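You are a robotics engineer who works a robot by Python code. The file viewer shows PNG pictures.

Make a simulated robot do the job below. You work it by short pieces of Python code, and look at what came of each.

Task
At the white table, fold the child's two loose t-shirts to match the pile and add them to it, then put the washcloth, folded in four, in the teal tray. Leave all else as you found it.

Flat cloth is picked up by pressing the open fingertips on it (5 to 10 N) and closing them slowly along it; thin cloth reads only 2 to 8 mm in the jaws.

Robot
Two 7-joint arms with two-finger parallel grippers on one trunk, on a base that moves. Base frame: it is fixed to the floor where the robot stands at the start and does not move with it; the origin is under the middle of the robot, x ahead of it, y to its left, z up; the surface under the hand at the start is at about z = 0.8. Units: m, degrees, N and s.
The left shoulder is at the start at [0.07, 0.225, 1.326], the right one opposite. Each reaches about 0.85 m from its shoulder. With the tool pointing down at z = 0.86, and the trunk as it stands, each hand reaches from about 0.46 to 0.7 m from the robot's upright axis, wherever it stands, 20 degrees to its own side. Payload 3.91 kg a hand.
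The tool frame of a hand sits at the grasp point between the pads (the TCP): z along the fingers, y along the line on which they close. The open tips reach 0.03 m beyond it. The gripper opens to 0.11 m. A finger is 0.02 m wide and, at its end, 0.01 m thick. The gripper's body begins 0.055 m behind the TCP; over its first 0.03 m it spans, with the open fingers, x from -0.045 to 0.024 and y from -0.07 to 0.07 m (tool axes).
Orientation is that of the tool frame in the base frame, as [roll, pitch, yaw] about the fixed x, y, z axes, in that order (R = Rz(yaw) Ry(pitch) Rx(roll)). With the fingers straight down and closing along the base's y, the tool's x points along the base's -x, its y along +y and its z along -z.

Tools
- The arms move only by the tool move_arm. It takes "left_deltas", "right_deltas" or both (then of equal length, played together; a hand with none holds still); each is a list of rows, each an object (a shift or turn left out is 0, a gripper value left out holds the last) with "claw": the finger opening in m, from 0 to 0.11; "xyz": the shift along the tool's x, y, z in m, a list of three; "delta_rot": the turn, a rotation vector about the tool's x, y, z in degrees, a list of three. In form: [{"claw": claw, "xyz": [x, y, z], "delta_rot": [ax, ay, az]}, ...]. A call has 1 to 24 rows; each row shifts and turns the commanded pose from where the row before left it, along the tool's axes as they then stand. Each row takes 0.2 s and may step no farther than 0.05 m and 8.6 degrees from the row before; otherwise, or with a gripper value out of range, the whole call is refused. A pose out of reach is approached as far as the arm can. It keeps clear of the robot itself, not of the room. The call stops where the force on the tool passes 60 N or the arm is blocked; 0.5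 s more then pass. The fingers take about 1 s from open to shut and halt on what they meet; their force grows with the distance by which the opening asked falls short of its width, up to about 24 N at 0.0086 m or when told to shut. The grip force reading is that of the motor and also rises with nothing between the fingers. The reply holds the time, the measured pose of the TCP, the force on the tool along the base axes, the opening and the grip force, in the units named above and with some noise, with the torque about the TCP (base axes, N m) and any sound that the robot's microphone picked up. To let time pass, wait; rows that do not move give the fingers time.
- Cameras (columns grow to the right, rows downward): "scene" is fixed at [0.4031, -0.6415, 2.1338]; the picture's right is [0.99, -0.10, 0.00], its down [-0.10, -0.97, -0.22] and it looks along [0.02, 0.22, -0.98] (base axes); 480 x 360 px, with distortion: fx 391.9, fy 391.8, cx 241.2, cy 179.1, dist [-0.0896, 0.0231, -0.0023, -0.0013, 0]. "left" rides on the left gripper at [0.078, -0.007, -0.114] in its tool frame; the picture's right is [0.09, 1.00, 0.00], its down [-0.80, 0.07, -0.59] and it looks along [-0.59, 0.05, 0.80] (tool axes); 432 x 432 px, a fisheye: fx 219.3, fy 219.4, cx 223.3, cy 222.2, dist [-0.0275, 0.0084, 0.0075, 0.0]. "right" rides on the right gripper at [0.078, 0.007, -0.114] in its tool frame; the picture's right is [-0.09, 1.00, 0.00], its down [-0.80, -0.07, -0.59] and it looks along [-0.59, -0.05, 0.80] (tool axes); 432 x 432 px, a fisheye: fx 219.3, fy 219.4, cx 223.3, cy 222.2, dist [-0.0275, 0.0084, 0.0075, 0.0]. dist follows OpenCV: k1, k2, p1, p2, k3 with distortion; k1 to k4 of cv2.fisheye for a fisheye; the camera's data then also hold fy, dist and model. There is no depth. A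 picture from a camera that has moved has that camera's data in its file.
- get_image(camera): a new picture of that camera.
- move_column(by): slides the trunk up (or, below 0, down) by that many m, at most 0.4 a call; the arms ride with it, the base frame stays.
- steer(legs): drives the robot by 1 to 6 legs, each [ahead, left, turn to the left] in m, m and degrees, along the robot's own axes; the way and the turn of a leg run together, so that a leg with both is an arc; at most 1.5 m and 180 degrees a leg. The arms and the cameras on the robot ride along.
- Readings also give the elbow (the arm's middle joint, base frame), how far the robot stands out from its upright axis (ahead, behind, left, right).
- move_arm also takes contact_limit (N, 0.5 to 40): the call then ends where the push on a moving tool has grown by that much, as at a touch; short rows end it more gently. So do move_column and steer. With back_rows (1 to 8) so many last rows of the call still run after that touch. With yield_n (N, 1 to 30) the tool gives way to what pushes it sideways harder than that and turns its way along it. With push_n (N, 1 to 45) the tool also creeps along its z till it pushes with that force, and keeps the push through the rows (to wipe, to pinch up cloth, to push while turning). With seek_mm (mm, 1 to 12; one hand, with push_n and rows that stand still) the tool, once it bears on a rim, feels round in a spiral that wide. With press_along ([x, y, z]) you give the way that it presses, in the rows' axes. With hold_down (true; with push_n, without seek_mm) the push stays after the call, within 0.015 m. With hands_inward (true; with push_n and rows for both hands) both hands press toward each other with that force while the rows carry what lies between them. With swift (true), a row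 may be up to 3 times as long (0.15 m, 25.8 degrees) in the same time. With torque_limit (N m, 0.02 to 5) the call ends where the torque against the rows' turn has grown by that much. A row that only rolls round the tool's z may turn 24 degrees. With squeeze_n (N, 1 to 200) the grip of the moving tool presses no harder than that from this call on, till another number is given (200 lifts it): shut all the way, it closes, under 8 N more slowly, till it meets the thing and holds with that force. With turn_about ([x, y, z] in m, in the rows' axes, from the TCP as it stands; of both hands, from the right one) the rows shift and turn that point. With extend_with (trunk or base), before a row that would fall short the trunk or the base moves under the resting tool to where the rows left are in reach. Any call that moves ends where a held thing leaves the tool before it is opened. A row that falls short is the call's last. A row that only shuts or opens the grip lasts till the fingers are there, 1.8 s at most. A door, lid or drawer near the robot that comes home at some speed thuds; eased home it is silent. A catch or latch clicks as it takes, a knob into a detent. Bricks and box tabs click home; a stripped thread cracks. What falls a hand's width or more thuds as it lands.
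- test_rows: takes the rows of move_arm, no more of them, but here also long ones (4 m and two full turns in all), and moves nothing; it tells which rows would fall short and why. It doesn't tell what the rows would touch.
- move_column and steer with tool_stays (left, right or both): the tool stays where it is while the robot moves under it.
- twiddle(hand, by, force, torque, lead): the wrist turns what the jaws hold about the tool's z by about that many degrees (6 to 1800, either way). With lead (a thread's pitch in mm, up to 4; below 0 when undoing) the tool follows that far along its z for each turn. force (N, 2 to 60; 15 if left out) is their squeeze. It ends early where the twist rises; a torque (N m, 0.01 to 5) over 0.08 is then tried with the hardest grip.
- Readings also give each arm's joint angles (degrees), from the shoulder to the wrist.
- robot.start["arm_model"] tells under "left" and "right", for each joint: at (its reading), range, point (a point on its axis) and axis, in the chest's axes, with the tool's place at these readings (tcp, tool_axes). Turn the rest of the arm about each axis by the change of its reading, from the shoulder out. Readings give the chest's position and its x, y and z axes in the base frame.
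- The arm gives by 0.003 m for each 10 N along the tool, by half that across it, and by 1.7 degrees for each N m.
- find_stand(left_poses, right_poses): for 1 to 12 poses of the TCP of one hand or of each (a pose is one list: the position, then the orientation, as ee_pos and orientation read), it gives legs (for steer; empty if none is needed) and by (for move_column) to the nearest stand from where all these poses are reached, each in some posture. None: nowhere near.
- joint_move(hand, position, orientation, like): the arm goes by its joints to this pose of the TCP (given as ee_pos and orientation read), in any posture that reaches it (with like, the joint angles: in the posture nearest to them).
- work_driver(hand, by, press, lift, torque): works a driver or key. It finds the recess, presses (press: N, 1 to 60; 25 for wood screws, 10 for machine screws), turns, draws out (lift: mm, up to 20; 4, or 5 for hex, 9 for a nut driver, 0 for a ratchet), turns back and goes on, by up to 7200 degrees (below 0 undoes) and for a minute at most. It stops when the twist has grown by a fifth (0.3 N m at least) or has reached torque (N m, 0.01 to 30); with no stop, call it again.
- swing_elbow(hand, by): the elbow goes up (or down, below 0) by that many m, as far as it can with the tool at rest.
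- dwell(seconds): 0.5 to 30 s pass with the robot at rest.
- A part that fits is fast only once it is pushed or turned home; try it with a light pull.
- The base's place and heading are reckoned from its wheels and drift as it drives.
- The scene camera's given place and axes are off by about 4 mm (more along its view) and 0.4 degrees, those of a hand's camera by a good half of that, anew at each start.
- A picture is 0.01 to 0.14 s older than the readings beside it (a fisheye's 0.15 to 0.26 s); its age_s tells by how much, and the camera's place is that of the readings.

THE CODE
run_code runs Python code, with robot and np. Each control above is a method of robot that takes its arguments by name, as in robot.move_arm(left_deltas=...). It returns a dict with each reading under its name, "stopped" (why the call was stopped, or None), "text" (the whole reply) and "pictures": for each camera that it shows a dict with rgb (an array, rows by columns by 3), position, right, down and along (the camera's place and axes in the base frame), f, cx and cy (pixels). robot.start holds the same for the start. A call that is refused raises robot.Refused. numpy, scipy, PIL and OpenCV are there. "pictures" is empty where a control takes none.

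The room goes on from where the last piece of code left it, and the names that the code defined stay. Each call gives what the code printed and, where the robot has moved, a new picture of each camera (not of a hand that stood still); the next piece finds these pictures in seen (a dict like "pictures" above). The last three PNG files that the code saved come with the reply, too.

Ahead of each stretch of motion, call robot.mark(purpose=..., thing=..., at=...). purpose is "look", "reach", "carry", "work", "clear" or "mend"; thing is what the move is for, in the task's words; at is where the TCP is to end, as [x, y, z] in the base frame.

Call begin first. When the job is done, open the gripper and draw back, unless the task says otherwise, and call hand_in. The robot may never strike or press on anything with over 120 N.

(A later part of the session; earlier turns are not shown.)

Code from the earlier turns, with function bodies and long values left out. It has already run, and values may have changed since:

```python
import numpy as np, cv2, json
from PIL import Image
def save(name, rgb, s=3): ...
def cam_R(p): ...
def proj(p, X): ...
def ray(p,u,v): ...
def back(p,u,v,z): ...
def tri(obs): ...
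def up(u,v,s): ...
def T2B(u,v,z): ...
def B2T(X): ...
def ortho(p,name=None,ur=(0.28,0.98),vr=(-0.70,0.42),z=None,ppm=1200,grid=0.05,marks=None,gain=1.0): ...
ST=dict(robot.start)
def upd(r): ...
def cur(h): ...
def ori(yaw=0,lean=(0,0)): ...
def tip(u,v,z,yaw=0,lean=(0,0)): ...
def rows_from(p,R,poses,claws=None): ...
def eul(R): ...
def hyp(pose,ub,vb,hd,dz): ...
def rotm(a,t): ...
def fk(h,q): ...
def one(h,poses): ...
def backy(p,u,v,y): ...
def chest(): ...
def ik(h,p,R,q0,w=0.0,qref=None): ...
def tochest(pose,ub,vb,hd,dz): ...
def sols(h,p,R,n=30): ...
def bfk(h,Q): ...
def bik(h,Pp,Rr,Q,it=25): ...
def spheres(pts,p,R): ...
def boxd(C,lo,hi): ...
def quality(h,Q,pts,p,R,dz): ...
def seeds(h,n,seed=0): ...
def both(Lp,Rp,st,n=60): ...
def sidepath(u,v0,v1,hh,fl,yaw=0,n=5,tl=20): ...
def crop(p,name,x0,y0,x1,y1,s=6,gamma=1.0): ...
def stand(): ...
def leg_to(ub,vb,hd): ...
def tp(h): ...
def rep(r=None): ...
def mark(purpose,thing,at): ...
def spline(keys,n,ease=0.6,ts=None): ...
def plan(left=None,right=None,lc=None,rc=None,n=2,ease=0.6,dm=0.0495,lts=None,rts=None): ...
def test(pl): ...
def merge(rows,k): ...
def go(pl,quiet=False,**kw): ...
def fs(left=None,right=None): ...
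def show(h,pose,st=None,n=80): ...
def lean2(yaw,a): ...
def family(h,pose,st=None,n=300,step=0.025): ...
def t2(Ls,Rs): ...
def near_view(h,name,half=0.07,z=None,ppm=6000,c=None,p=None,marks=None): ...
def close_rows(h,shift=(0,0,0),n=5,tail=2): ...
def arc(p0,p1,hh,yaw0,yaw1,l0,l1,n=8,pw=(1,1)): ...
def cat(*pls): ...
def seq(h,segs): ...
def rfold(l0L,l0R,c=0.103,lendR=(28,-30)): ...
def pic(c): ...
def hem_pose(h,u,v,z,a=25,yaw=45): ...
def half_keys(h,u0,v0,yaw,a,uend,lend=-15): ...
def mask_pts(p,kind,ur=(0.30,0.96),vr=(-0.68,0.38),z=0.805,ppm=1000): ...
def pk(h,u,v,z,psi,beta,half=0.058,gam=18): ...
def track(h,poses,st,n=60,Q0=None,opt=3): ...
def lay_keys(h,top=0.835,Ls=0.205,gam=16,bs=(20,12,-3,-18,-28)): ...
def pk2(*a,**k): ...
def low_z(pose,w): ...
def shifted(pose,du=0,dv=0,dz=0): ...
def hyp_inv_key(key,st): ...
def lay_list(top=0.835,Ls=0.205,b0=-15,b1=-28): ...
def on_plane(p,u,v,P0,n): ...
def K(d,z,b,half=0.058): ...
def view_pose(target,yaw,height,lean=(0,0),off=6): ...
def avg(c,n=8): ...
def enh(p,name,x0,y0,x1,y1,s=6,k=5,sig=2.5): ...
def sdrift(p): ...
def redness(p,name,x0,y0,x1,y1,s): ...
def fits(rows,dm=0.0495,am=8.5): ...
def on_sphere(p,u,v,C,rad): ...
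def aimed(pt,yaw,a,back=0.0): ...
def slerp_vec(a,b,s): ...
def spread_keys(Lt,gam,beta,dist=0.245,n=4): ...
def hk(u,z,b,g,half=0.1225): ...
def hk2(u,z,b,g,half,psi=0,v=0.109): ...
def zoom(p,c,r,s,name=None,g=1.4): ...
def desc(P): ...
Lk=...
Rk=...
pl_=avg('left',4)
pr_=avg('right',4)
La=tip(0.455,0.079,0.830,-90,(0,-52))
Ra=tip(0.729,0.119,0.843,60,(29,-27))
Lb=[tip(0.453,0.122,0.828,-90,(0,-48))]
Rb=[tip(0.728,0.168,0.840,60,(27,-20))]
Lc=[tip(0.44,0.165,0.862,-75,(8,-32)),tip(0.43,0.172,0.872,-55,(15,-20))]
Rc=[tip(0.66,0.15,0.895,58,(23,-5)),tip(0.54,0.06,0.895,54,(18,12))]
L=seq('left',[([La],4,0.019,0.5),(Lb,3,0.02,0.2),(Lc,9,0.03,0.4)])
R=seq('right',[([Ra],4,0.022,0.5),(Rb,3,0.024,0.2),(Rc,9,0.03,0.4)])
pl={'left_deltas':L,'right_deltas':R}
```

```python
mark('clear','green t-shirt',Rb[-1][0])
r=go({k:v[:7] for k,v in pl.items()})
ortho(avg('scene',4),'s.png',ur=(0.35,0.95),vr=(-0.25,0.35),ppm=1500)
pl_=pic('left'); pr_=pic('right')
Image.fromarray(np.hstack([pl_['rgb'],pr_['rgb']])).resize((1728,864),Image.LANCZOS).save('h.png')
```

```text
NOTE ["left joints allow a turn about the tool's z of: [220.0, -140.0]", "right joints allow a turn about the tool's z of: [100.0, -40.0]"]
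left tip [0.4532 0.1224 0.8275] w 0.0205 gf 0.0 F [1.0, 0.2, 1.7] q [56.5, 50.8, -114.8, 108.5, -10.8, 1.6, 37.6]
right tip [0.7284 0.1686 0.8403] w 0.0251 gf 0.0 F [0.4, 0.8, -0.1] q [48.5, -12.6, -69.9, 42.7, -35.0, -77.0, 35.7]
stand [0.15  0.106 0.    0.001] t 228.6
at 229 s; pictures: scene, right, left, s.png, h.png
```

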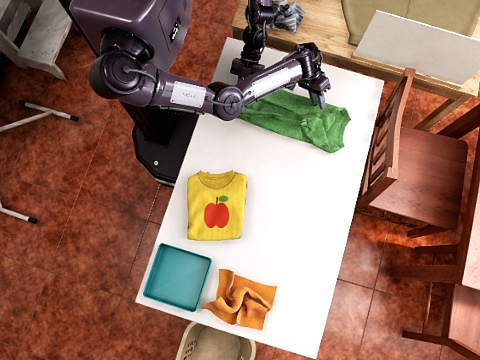

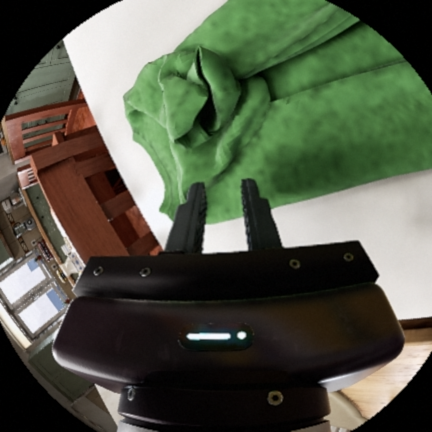

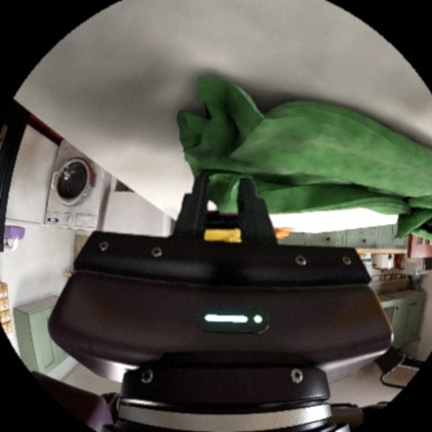

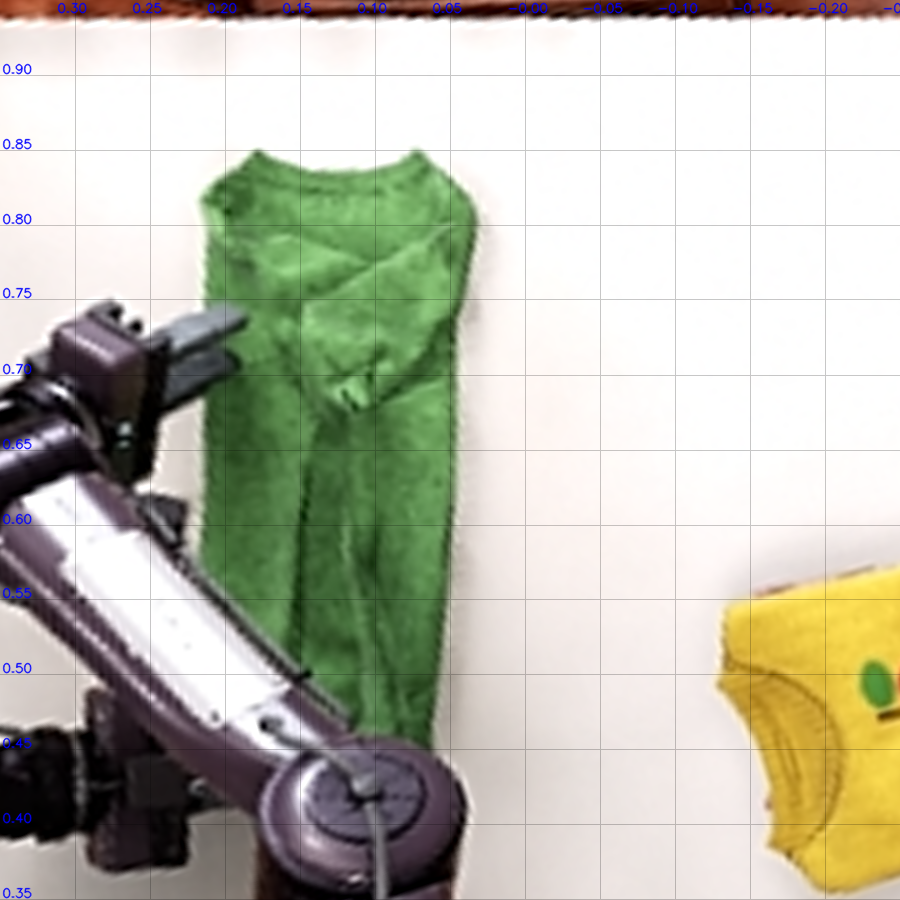

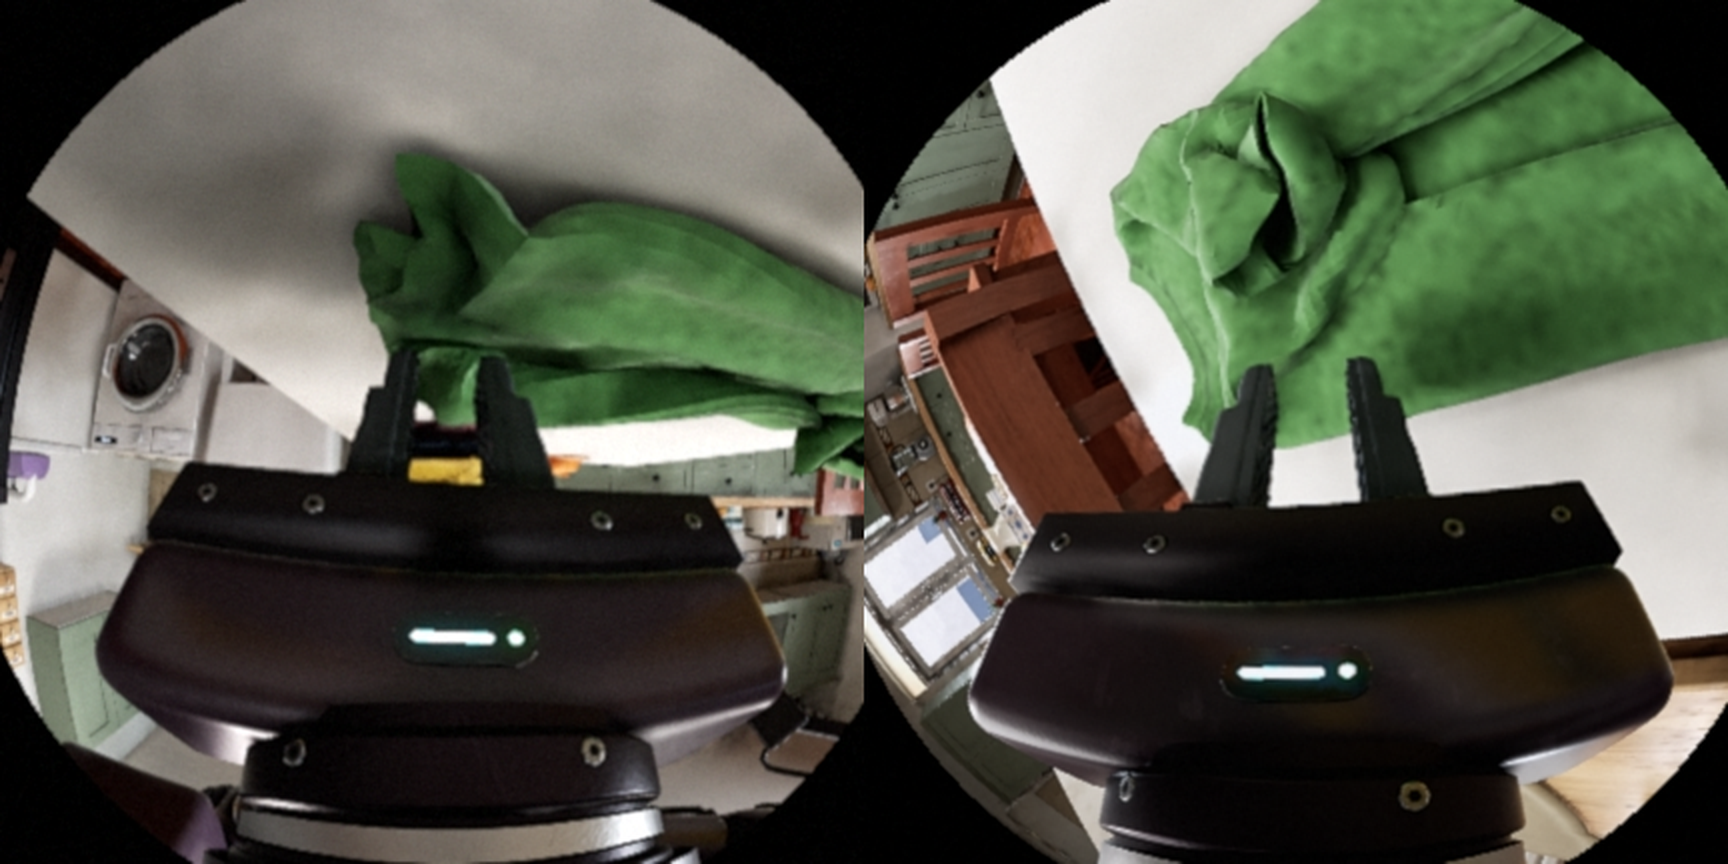

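```python
ps=avg('scene',8); pr_=avg('right',4); pl_=avg('left',4)
x,y=proj(ps,T2B(0.70,0.11,0.84)); print(x,y)
zoom(ps,(int(x),int(y)),25,18,'a.png',g=1.2)
zoom(pl_,(400,215),32,12,'b.png',g=1.6)
for z in(0.82,0.83,0.84,0.85,0.86,0.87):
    print(z,B2T(back(pr_,199,46,z)).round(3),B2T(back(pr_,175,140,z)).round(3),B2T(back(pl_,398,236,z)).round(3))
X,e=tri([(pr_,199,46),(pl_,398,236)]); print(B2T(X),e)
```

```text
308.1253416341189 120.47101618334389
0.82 [0.694 0.056 0.82 ] [0.769 0.107 0.82 ] [ 1.065 -0.249  0.82 ]
0.83 [0.689 0.063 0.83 ] [0.758 0.111 0.83 ] [ 0.932 -0.135  0.83 ]
0.84 [0.683 0.069 0.84 ] [0.748 0.114 0.84 ] [ 0.798 -0.02   0.84 ]
0.85 [0.678 0.076 0.85 ] [0.737 0.117 0.85 ] [0.664 0.094 0.85 ]
0.86 [0.673 0.083 0.86 ] [0.726 0.12  0.86 ] [0.53  0.209 0.86 ]
0.87 [0.667 0.09  0.87 ] [0.716 0.123 0.87 ] [0.396 0.323 0.87 ]
[0.67962693 0.07776993 0.8491384 ] [0.0024029630081503915, 0.0024029630081503126]
at 229 s; pictures: a.png, b.png
```

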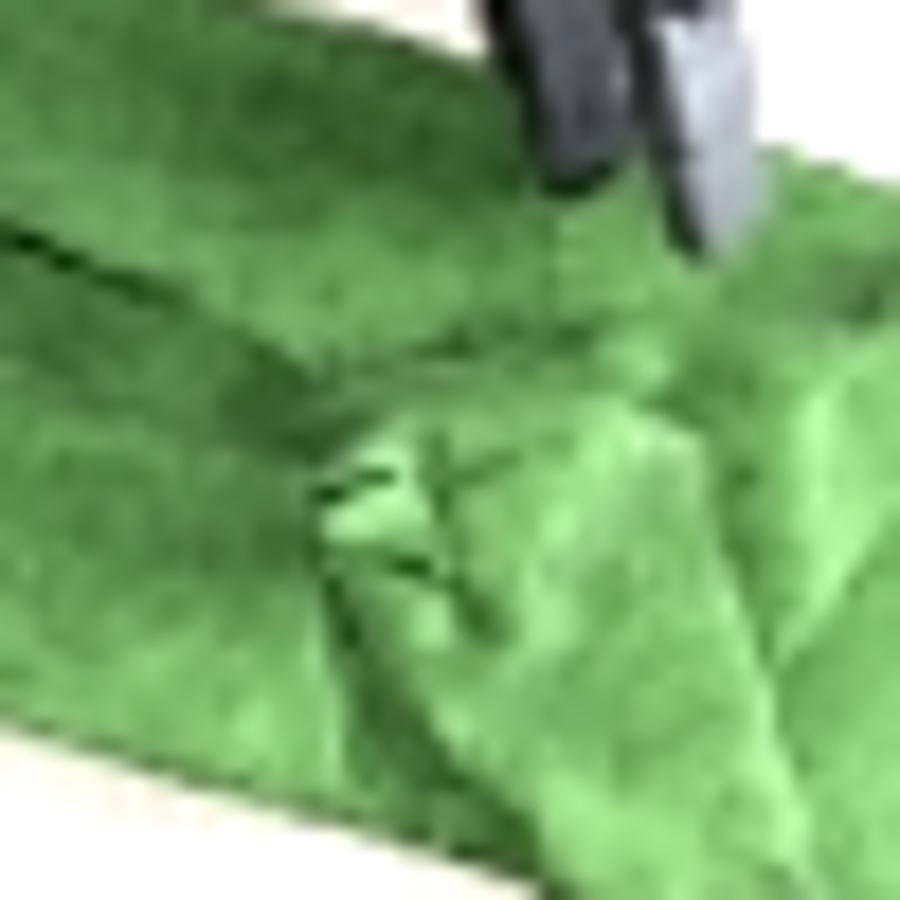

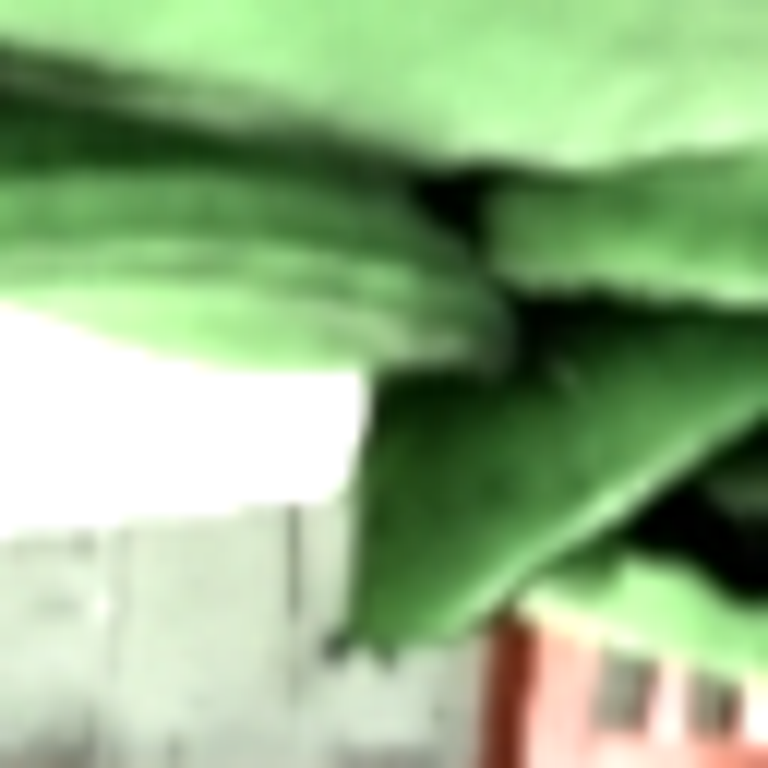

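```python
Rw=[tip(0.74,0.125,0.868,58,(25,-10)),tip(0.722,0.083,0.848,56,(22,0)),tip(0.688,0.09,0.836,55,(20,2)),tip(0.65,0.105,0.833,55,(20,3))]
Rw2=[tip(0.56,0.085,0.875,52,(18,12)),hem_pose('right',0.435,0.068,0.85,25,50)]
Lw=[tip(0.445,0.15,0.862,-78,(6,-36)),hem_pose('left',0.435,0.192,0.85,25,50)]
for lend in(-15,0,10,20):
  for uend in(0.80,):
    Ls=[cur('left')]*4+Lw+[hem_pose('left',0.445,0.185,0.803,25,50)]+half_keys('left',0.445,0.185,50,25,uend,lend)
    Rs=Rw+Rw2+[hem_pose('right',0.445,0.075,0.803,25,50)]+half_keys('right',0.445,0.07,50,25,uend,lend)
    print(lend,uend,t2(Ls,Rs))
print([ (k,ST[k]) for k in ST if 'stands' in k or 'trunk' in k or 'chest' in k])
```

```text
-15 0.8 left hand would fall short: row 12 (row 12: joint 3 at its end (1 is at the shoulder); short by 0.041 m and 4.0 degrees) | right hand would fall short: row 12 (row 12: joint 3 at its end (1 is at the shoulder); short by 0.045 m and 4.0 degrees)
0 0.8 every row is in reach
10 0.8 every row is in reach
20 0.8 every row is in reach
[('trunk travel left (down, up)', [-0.821, 0.119]), ('stands out', [0.6, 0.26, 0.52, 0.29]), ('chest position', [0.1867, 0.04, 1.3266]), ('chest axes', [[0.921, -0.3894, -0.0038], [0.3894, 0.9211, -0.0015], [0.0041, -0.0001, 1.0]])]
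at 229 s; pictures: scene
```

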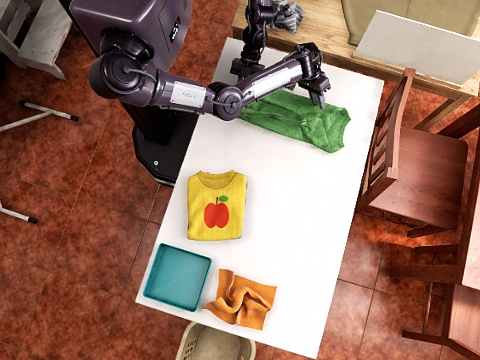

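```python
L=seq('left',[(Lw,11,0.034,0.4)])+[{'claw':0.034}]*6
R=seq('right',[(Rw,10,0.014,0.25),(Rw2,7,0.034,0.3)])
pl={'left_deltas':L,'right_deltas':R}
print(fits(L[:11],0.0495),fits(R,0.0495),test(pl))
if fits(L[:11],0.0495) and fits(R,0.0495):
    mark('work','green t-shirt',Rw[-1][0])
    go({k:v[:10] for k,v in pl.items()},quiet=True)
    mark('reach','green t-shirt',Rw2[-1][0])
    r=go({k:v[10:] for k,v in pl.items()})
    ortho(avg('scene',4),'s.png',ur=(0.35,0.95),vr=(-0.25,0.35),ppm=1500)
    pl_=pic('left'); pr_=pic('right')
    ortho(pl_,'a.png',ur=(0.38,0.58),vr=(0.02,0.26),ppm=4000,grid=0.02,z=0.812,gain=1.4)
    ortho(pr_,'b.png',ur=(0.38,0.58),vr=(0.02,0.26),ppm=4000,grid=0.02,z=0.812,gain=1.4)
```

```text
True True (17, 'every row is in reach')
NOTE ["left joints allow a turn about the tool's z of: [260.0, -110.0]", "right joints allow a turn about the tool's z of: [210.0, -300.0]"]
NOTE ["left joints allow a turn about the tool's z of: [260.0, -110.0]", "right joints allow a turn about the tool's z of: [180.0, -280.0]"]
left tip [0.4361 0.1916 0.8505] w 0.0334 gf 0.0 F [-0.8, -0.6, 0.3] q [56.8, 57.7, -114.0, 129.1, -19.1, -44.2, 75.2]
right tip [0.4345 0.0671 0.8499] w 0.0338 gf 0.1 F [-0.6, 0.1, -0.6] q [-6.4, 42.9, -47.8, 126.0, -32.0, -57.7, 44.2]
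stand [0.15  0.106 0.    0.   ] t 233.2
at 233 s; pictures: scene, right, left, s.png, a.png, b.png
```

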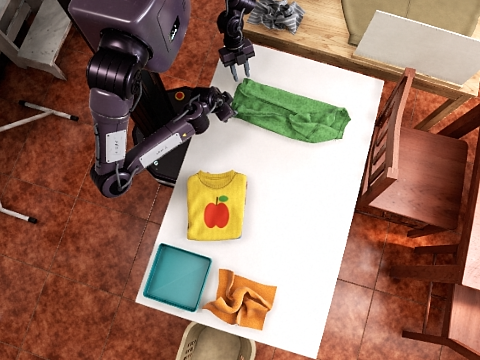

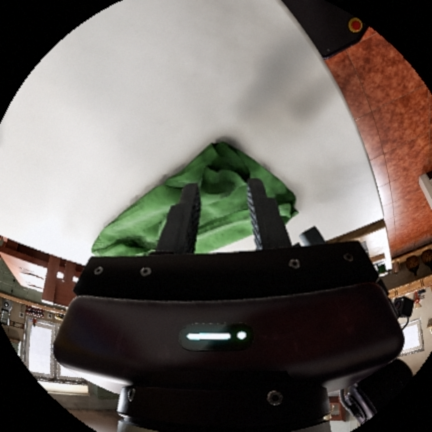

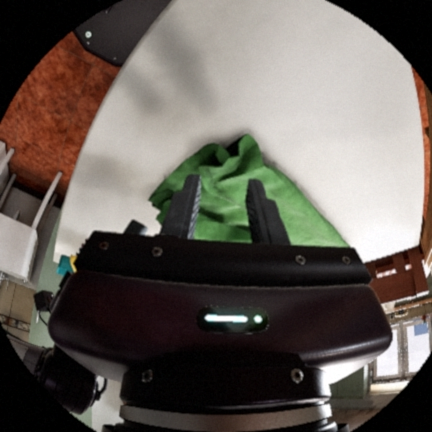

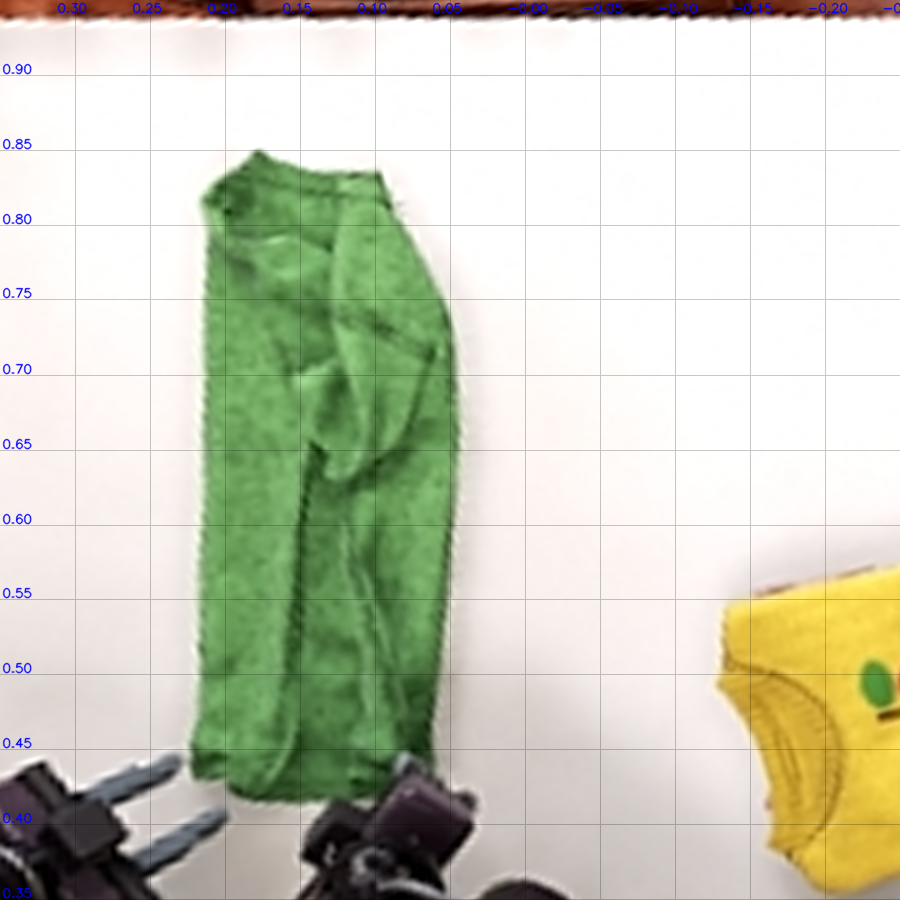

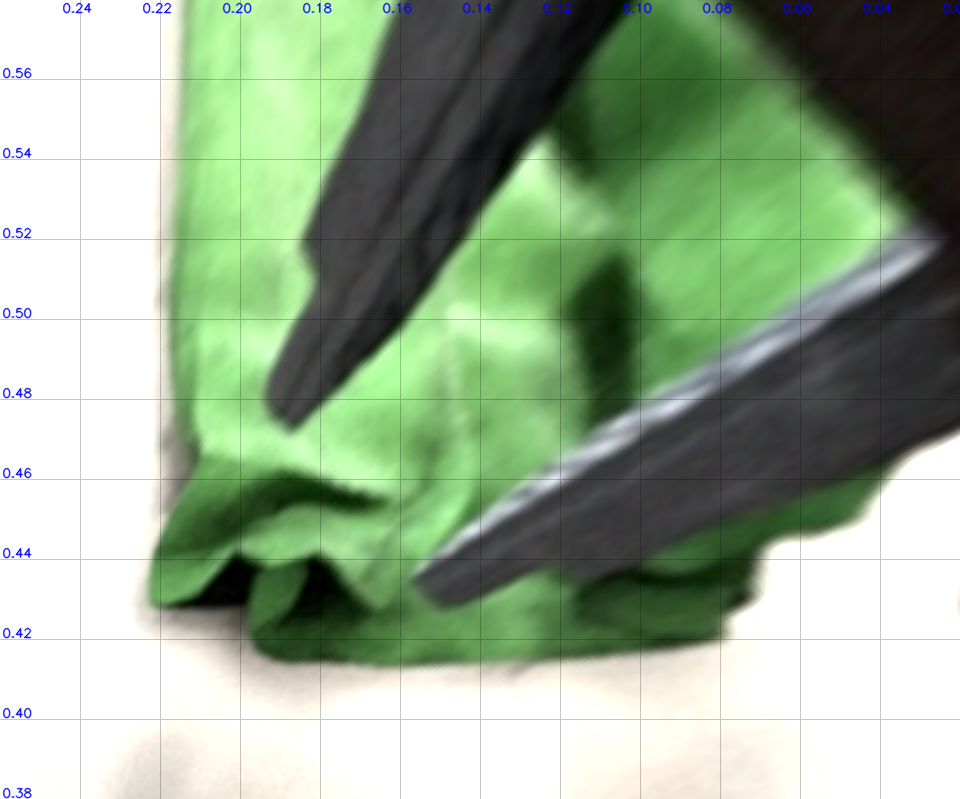

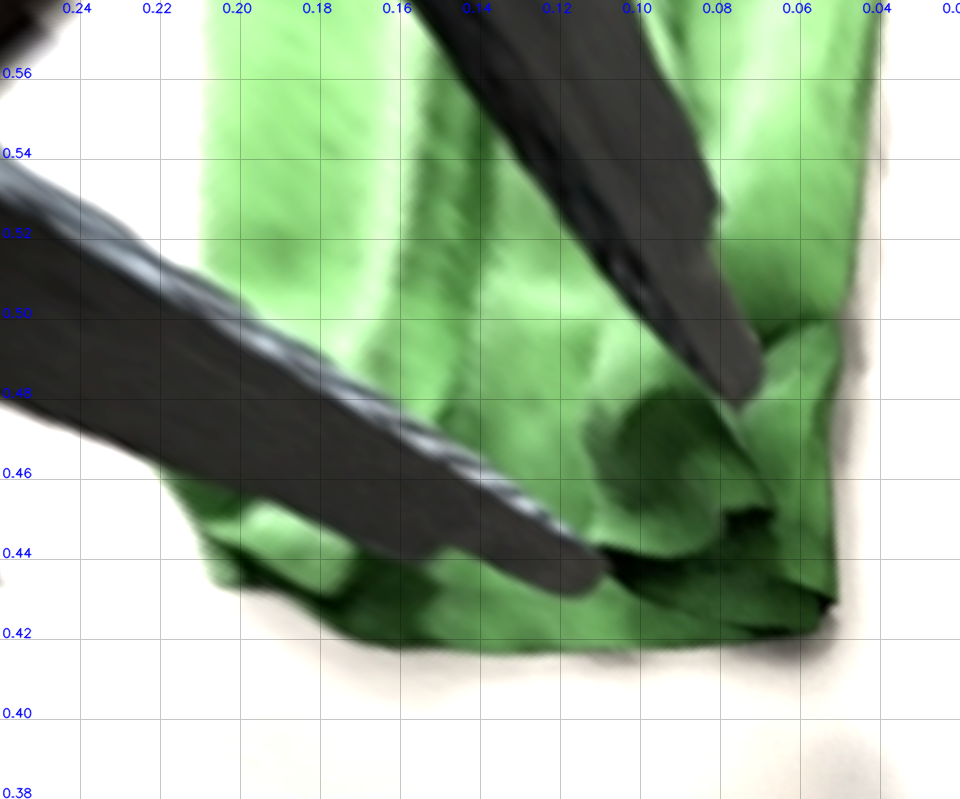

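```python
ps=avg('scene',12); pr_=avg('right',4); pl_=avg('left',4)
ortho(ps,'s.png',ur=(0.60,0.88),vr=(-0.02,0.26),ppm=3400,grid=0.02,z=0.82,gain=1.15)
im=zoom(pr_,(150,225),70,7,g=1.5).rotate(180); im.save('b.png')
im=zoom(pl_,(310,215),60,8,g=1.5).rotate(180); im.save('a.png')
```

```text
at 233 s; pictures: s.png, b.png, a.png
```

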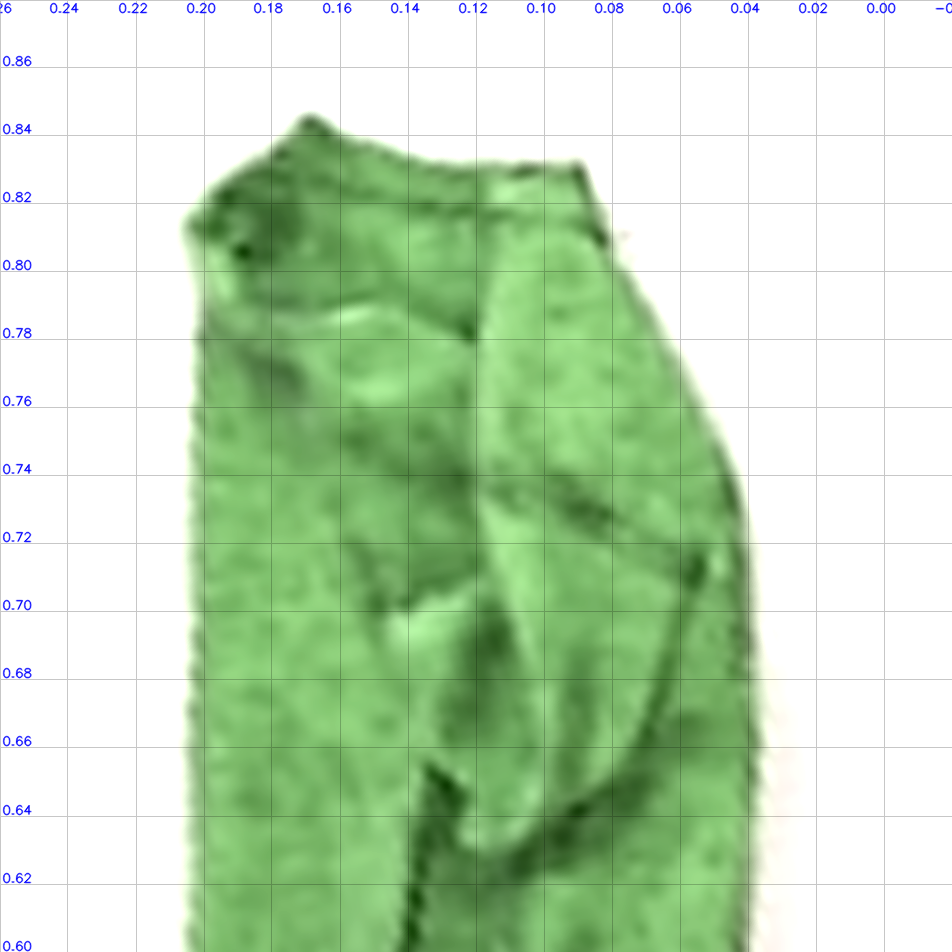

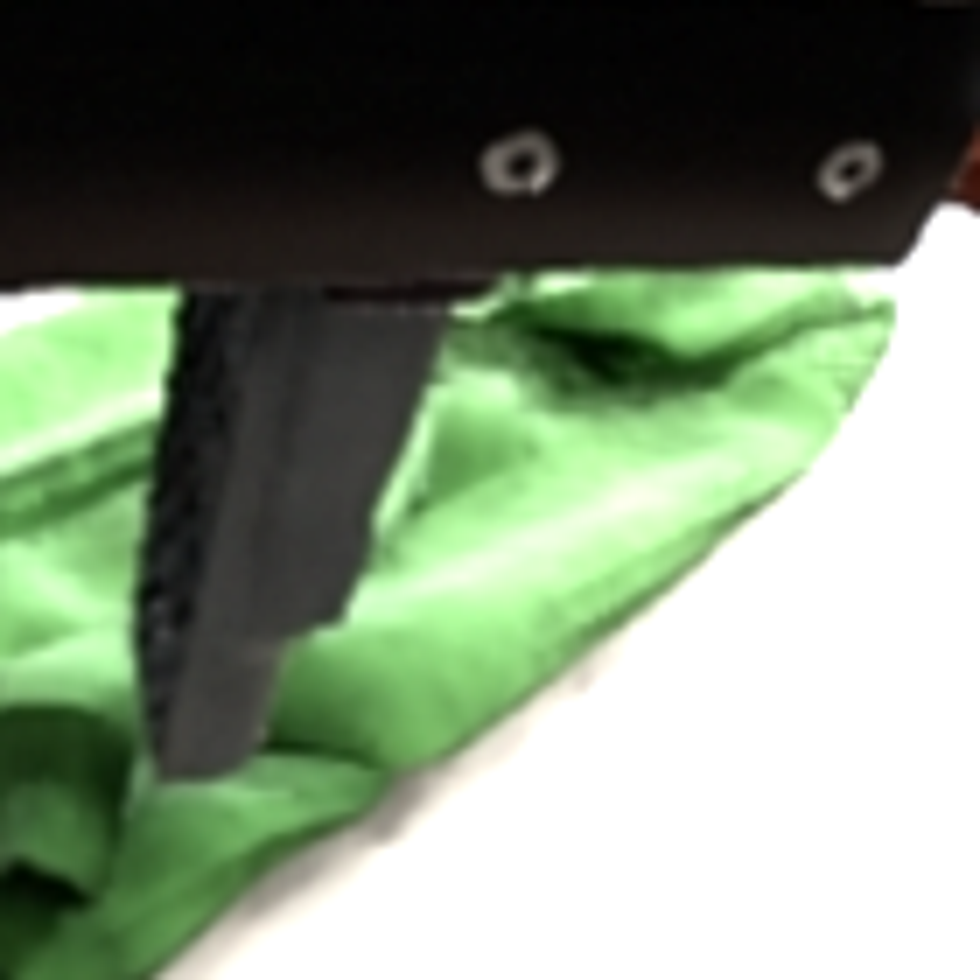

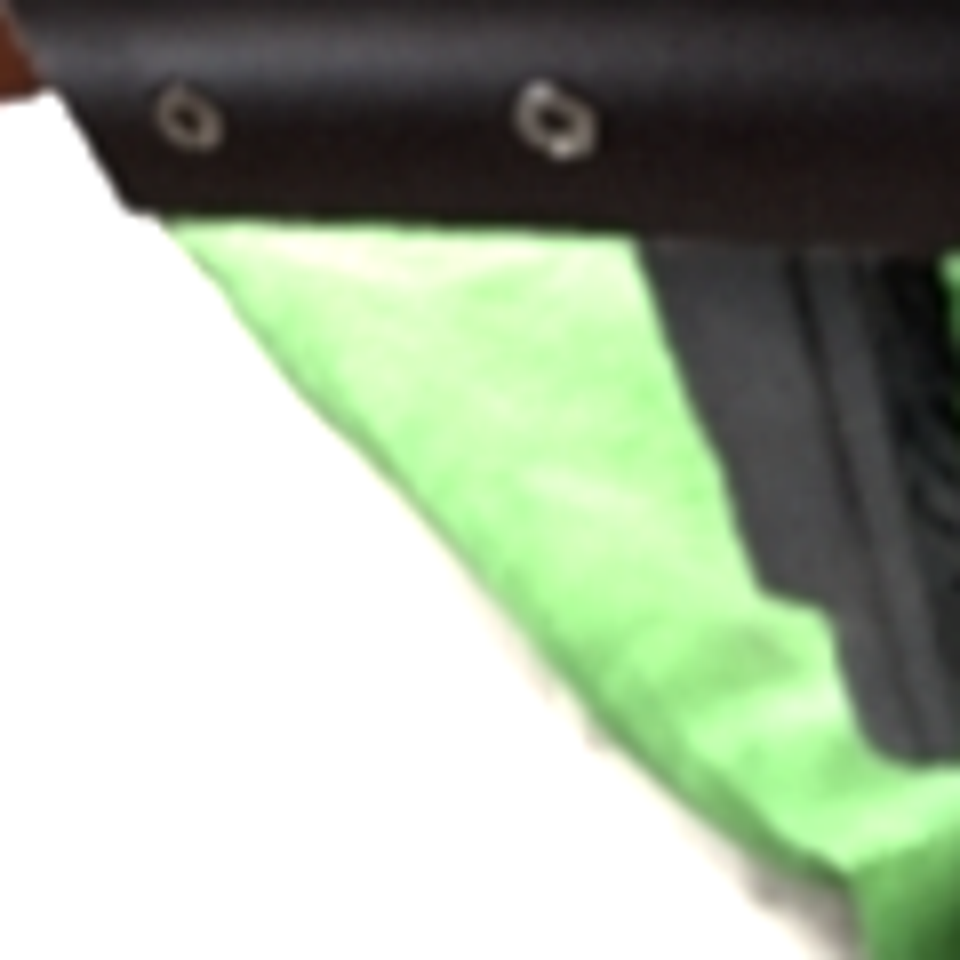

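```python
Rm=[tip(0.58,0.08,0.89,28,(24,10)),tip(0.73,0.108,0.88,8,(25,2)),tip(0.786,0.117,0.845,0,(25,0))]
G=tip(0.80,0.117,0.811,0,(25,0))
E=[tip(0.812,0.095,0.835,5,(26,12)),tip(0.835,0.04,0.822,10,(28,30))]
print(t2(None,Rm+[G]+E))
pl=plan(None,Rm,None,0.032,n=10,ease=0.5); print(test(pl))
if 'every' in test(pl)[1]:
    mark('mend','green t-shirt',Rm[-1][0])
    r=go(pl)
    pr_=avg('right',4)
    near_view('right','b.png',z=0.818,p=pr_,c=(0.78,0.11),half=0.08,ppm=5500)
    zoom(pr_,(222,150),120,4,g=1.3).rotate(180).save('a.png')
```

```text
every row is in reach
(10, 'every row is in reach')
NOTE ["right joints allow a turn about the tool's z of: [80.0, -340.0]"]
left tip [0.4353 0.1918 0.8506] w 0.0334 gf 0.1 F [-0.2, -0.4, -0.2] q [56.6, 57.6, -114.1, 129.4, -18.7, -44.7, 74.9]
right tip [0.7865 0.1169 0.8463] w 0.0308 gf 0.0 F [0.4, 1.1, -0.5] q [37.3, 0.1, -44.3, 58.0, -20.6, -65.4, 62.7]
stand [0.15  0.106 0.    0.001] t 235.7
at 236 s; pictures: scene, right, b.png, a.png
```

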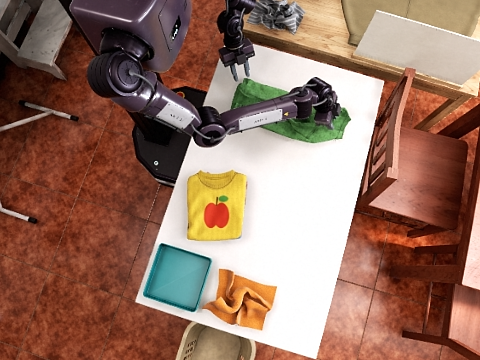

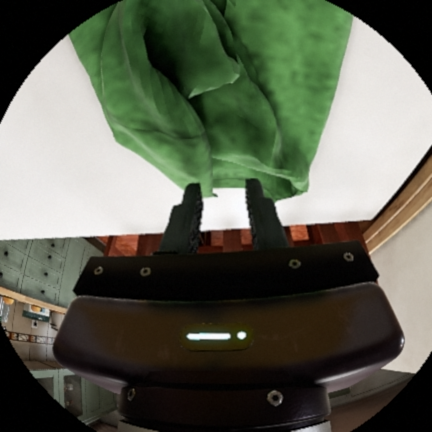

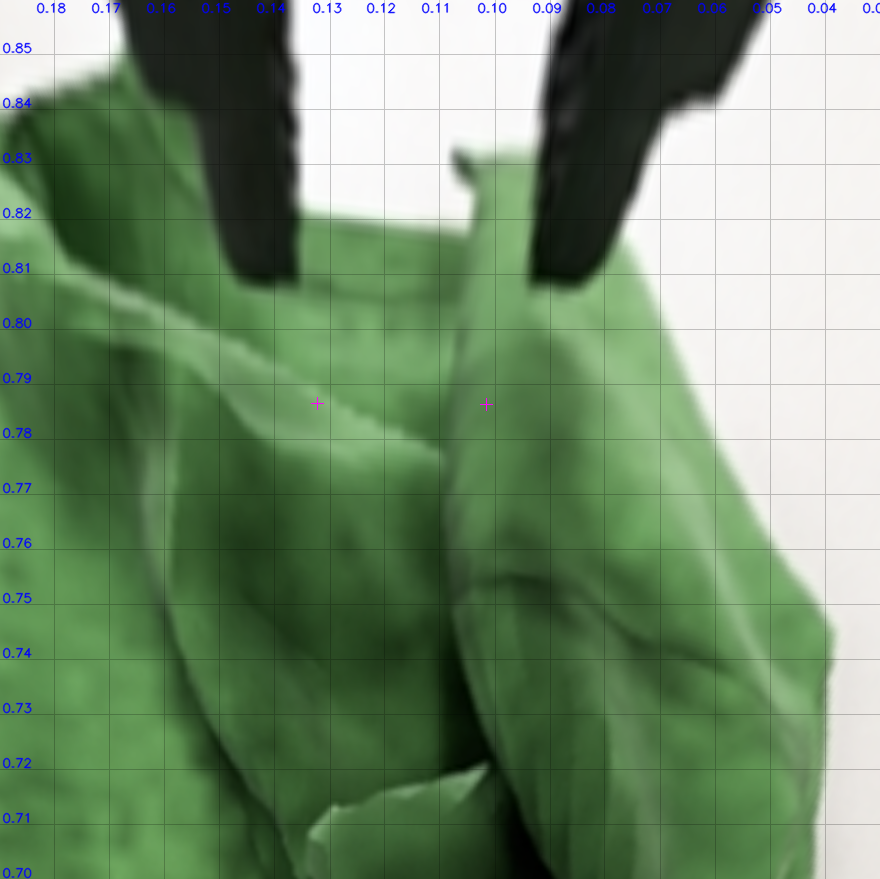

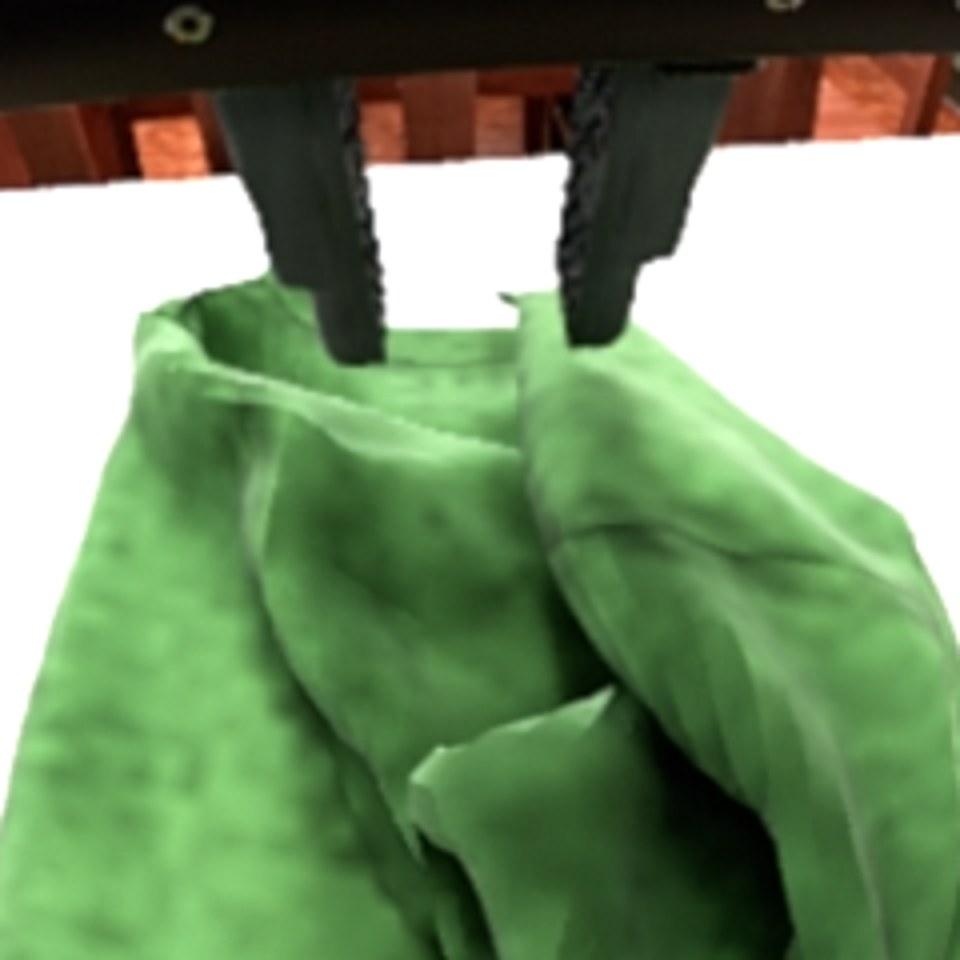

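```python
G=tip(0.802,0.105,0.813,0,(25,0))
mark('mend','green t-shirt',G[0])
rows=seq('right',[([tip(0.797,0.108,0.828,0,(25,0)),G],4,0.032,0.6)])
r=go({'right_deltas':rows},quiet=True); print(ST['right_wrist_force'],tp('right'))
p1=pic('right')
r=go({'right_deltas':close_rows('right',(0,-0.006,0),4,0)})
pr_=pic('right')
Image.fromarray(np.hstack([np.array(zoom(p,(222,160),80,5,g=1.3).rotate(180)) for p in(p1,pr_)])).save('a.png')
```

```text
NOTE ["right joints allow a turn about the tool's z of: [70.0, -330.0]"]
[0.1, 0.4, 0.4] [0.80176923 0.10542749 0.81285622]
NOTE ["right joints allow a turn about the tool's z of: [80.0, -330.0]"]
left tip [0.4352 0.1915 0.8506] w 0.0334 gf 0.2 F [-0.3, -0.3, -0.1] q [56.6, 57.6, -114.1, 129.4, -18.7, -44.6, 74.9]
right tip [0.802  0.0993 0.8123] w 0.0019 gf 23.7 F [1.0, 1.2, 0.2] q [39.2, -0.5, -45.2, 48.7, -18.5, -57.3, 60.0]
stand [0.15  0.106 0.    0.001] t 238.1
at 238 s; pictures: scene, right, a.png
```

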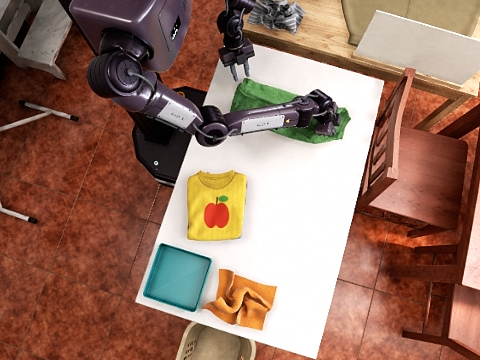

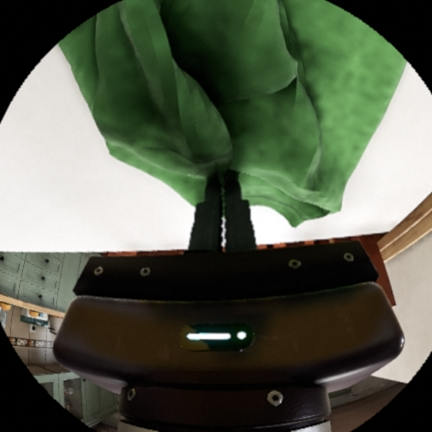

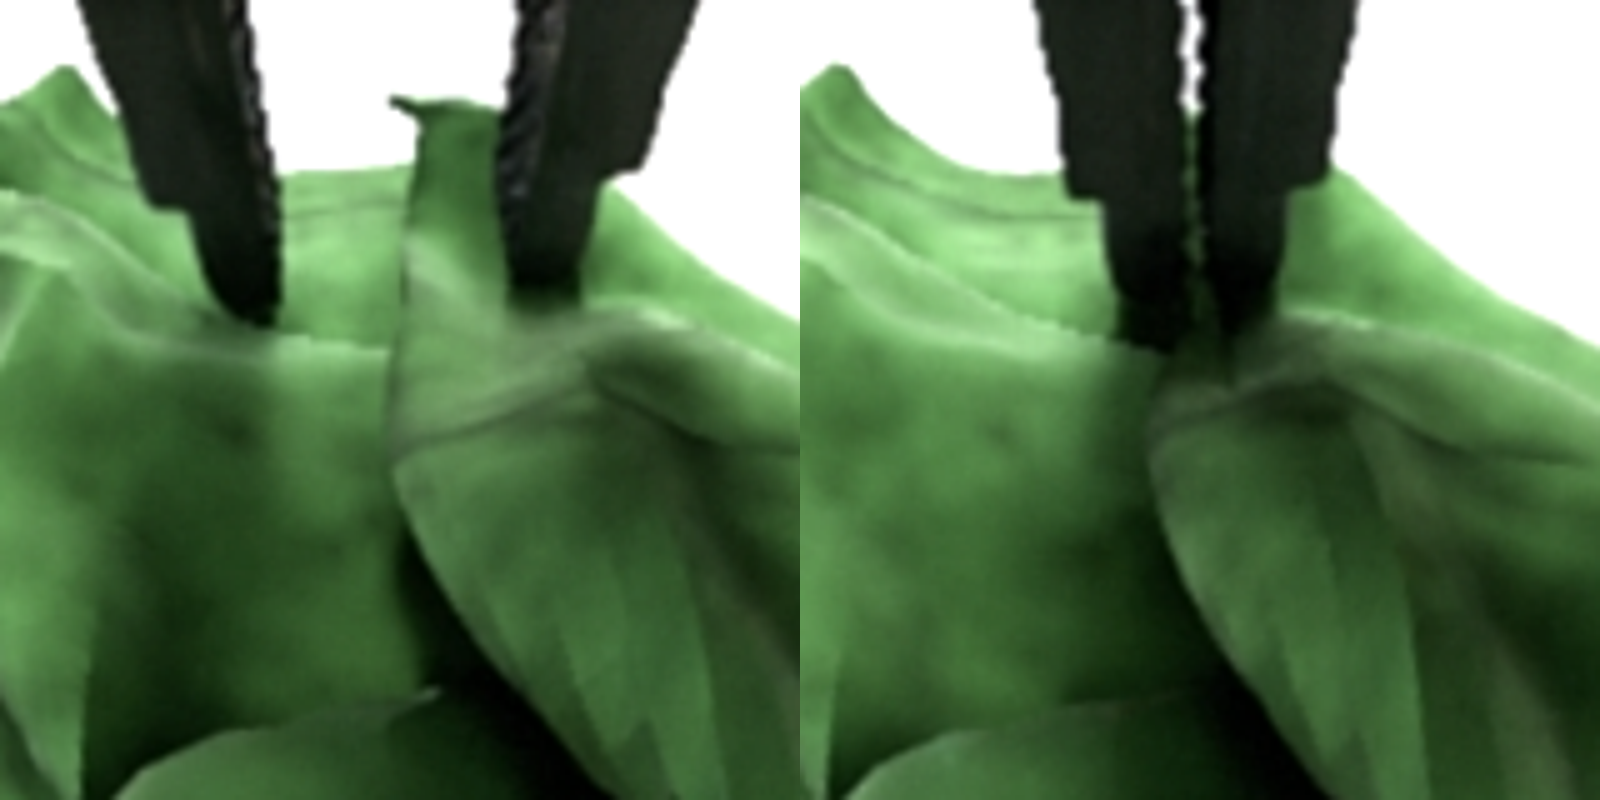

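```python
E=[tip(0.811,0.078,0.829,6,(25,8)),tip(0.826,0.040,0.820,15,(25,24))]
pl=plan(None,E,None,None,n=7,ease=0.6); print(test(pl))
mark('mend','green t-shirt',E[-1][0])
r=go(pl)
pr_=avg('right',3)
ortho(pr_,'b.png',ur=(0.66,0.90),vr=(-0.02,0.24),ppm=3600,grid=0.02,z=0.815,gain=1.2)
ortho(avg('scene',4),'s.png',ur=(0.60,0.90),vr=(-0.04,0.26),ppm=3000,grid=0.02,z=0.815,gain=1.15)
```

```text
(7, 'every row is in reach')
NOTE ["right joints allow a turn about the tool's z of: [120.0, -310.0]"]
left tip [0.4352 0.1912 0.8507] w 0.0334 gf 0.0 F [-0.4, -0.1, 0.1] q [56.6, 57.7, -114.1, 129.4, -18.6, -44.6, 74.9]
right tip [0.826  0.039  0.8208] w 0.0019 gf 23.8 F [0.2, 1.7, -2.0] q [38.5, 9.1, -27.8, 45.9, -41.4, -32.5, 46.9]
stand [0.15  0.106 0.    0.001] t 240.0
at 241 s; pictures: scene, right, b.png, s.png
```

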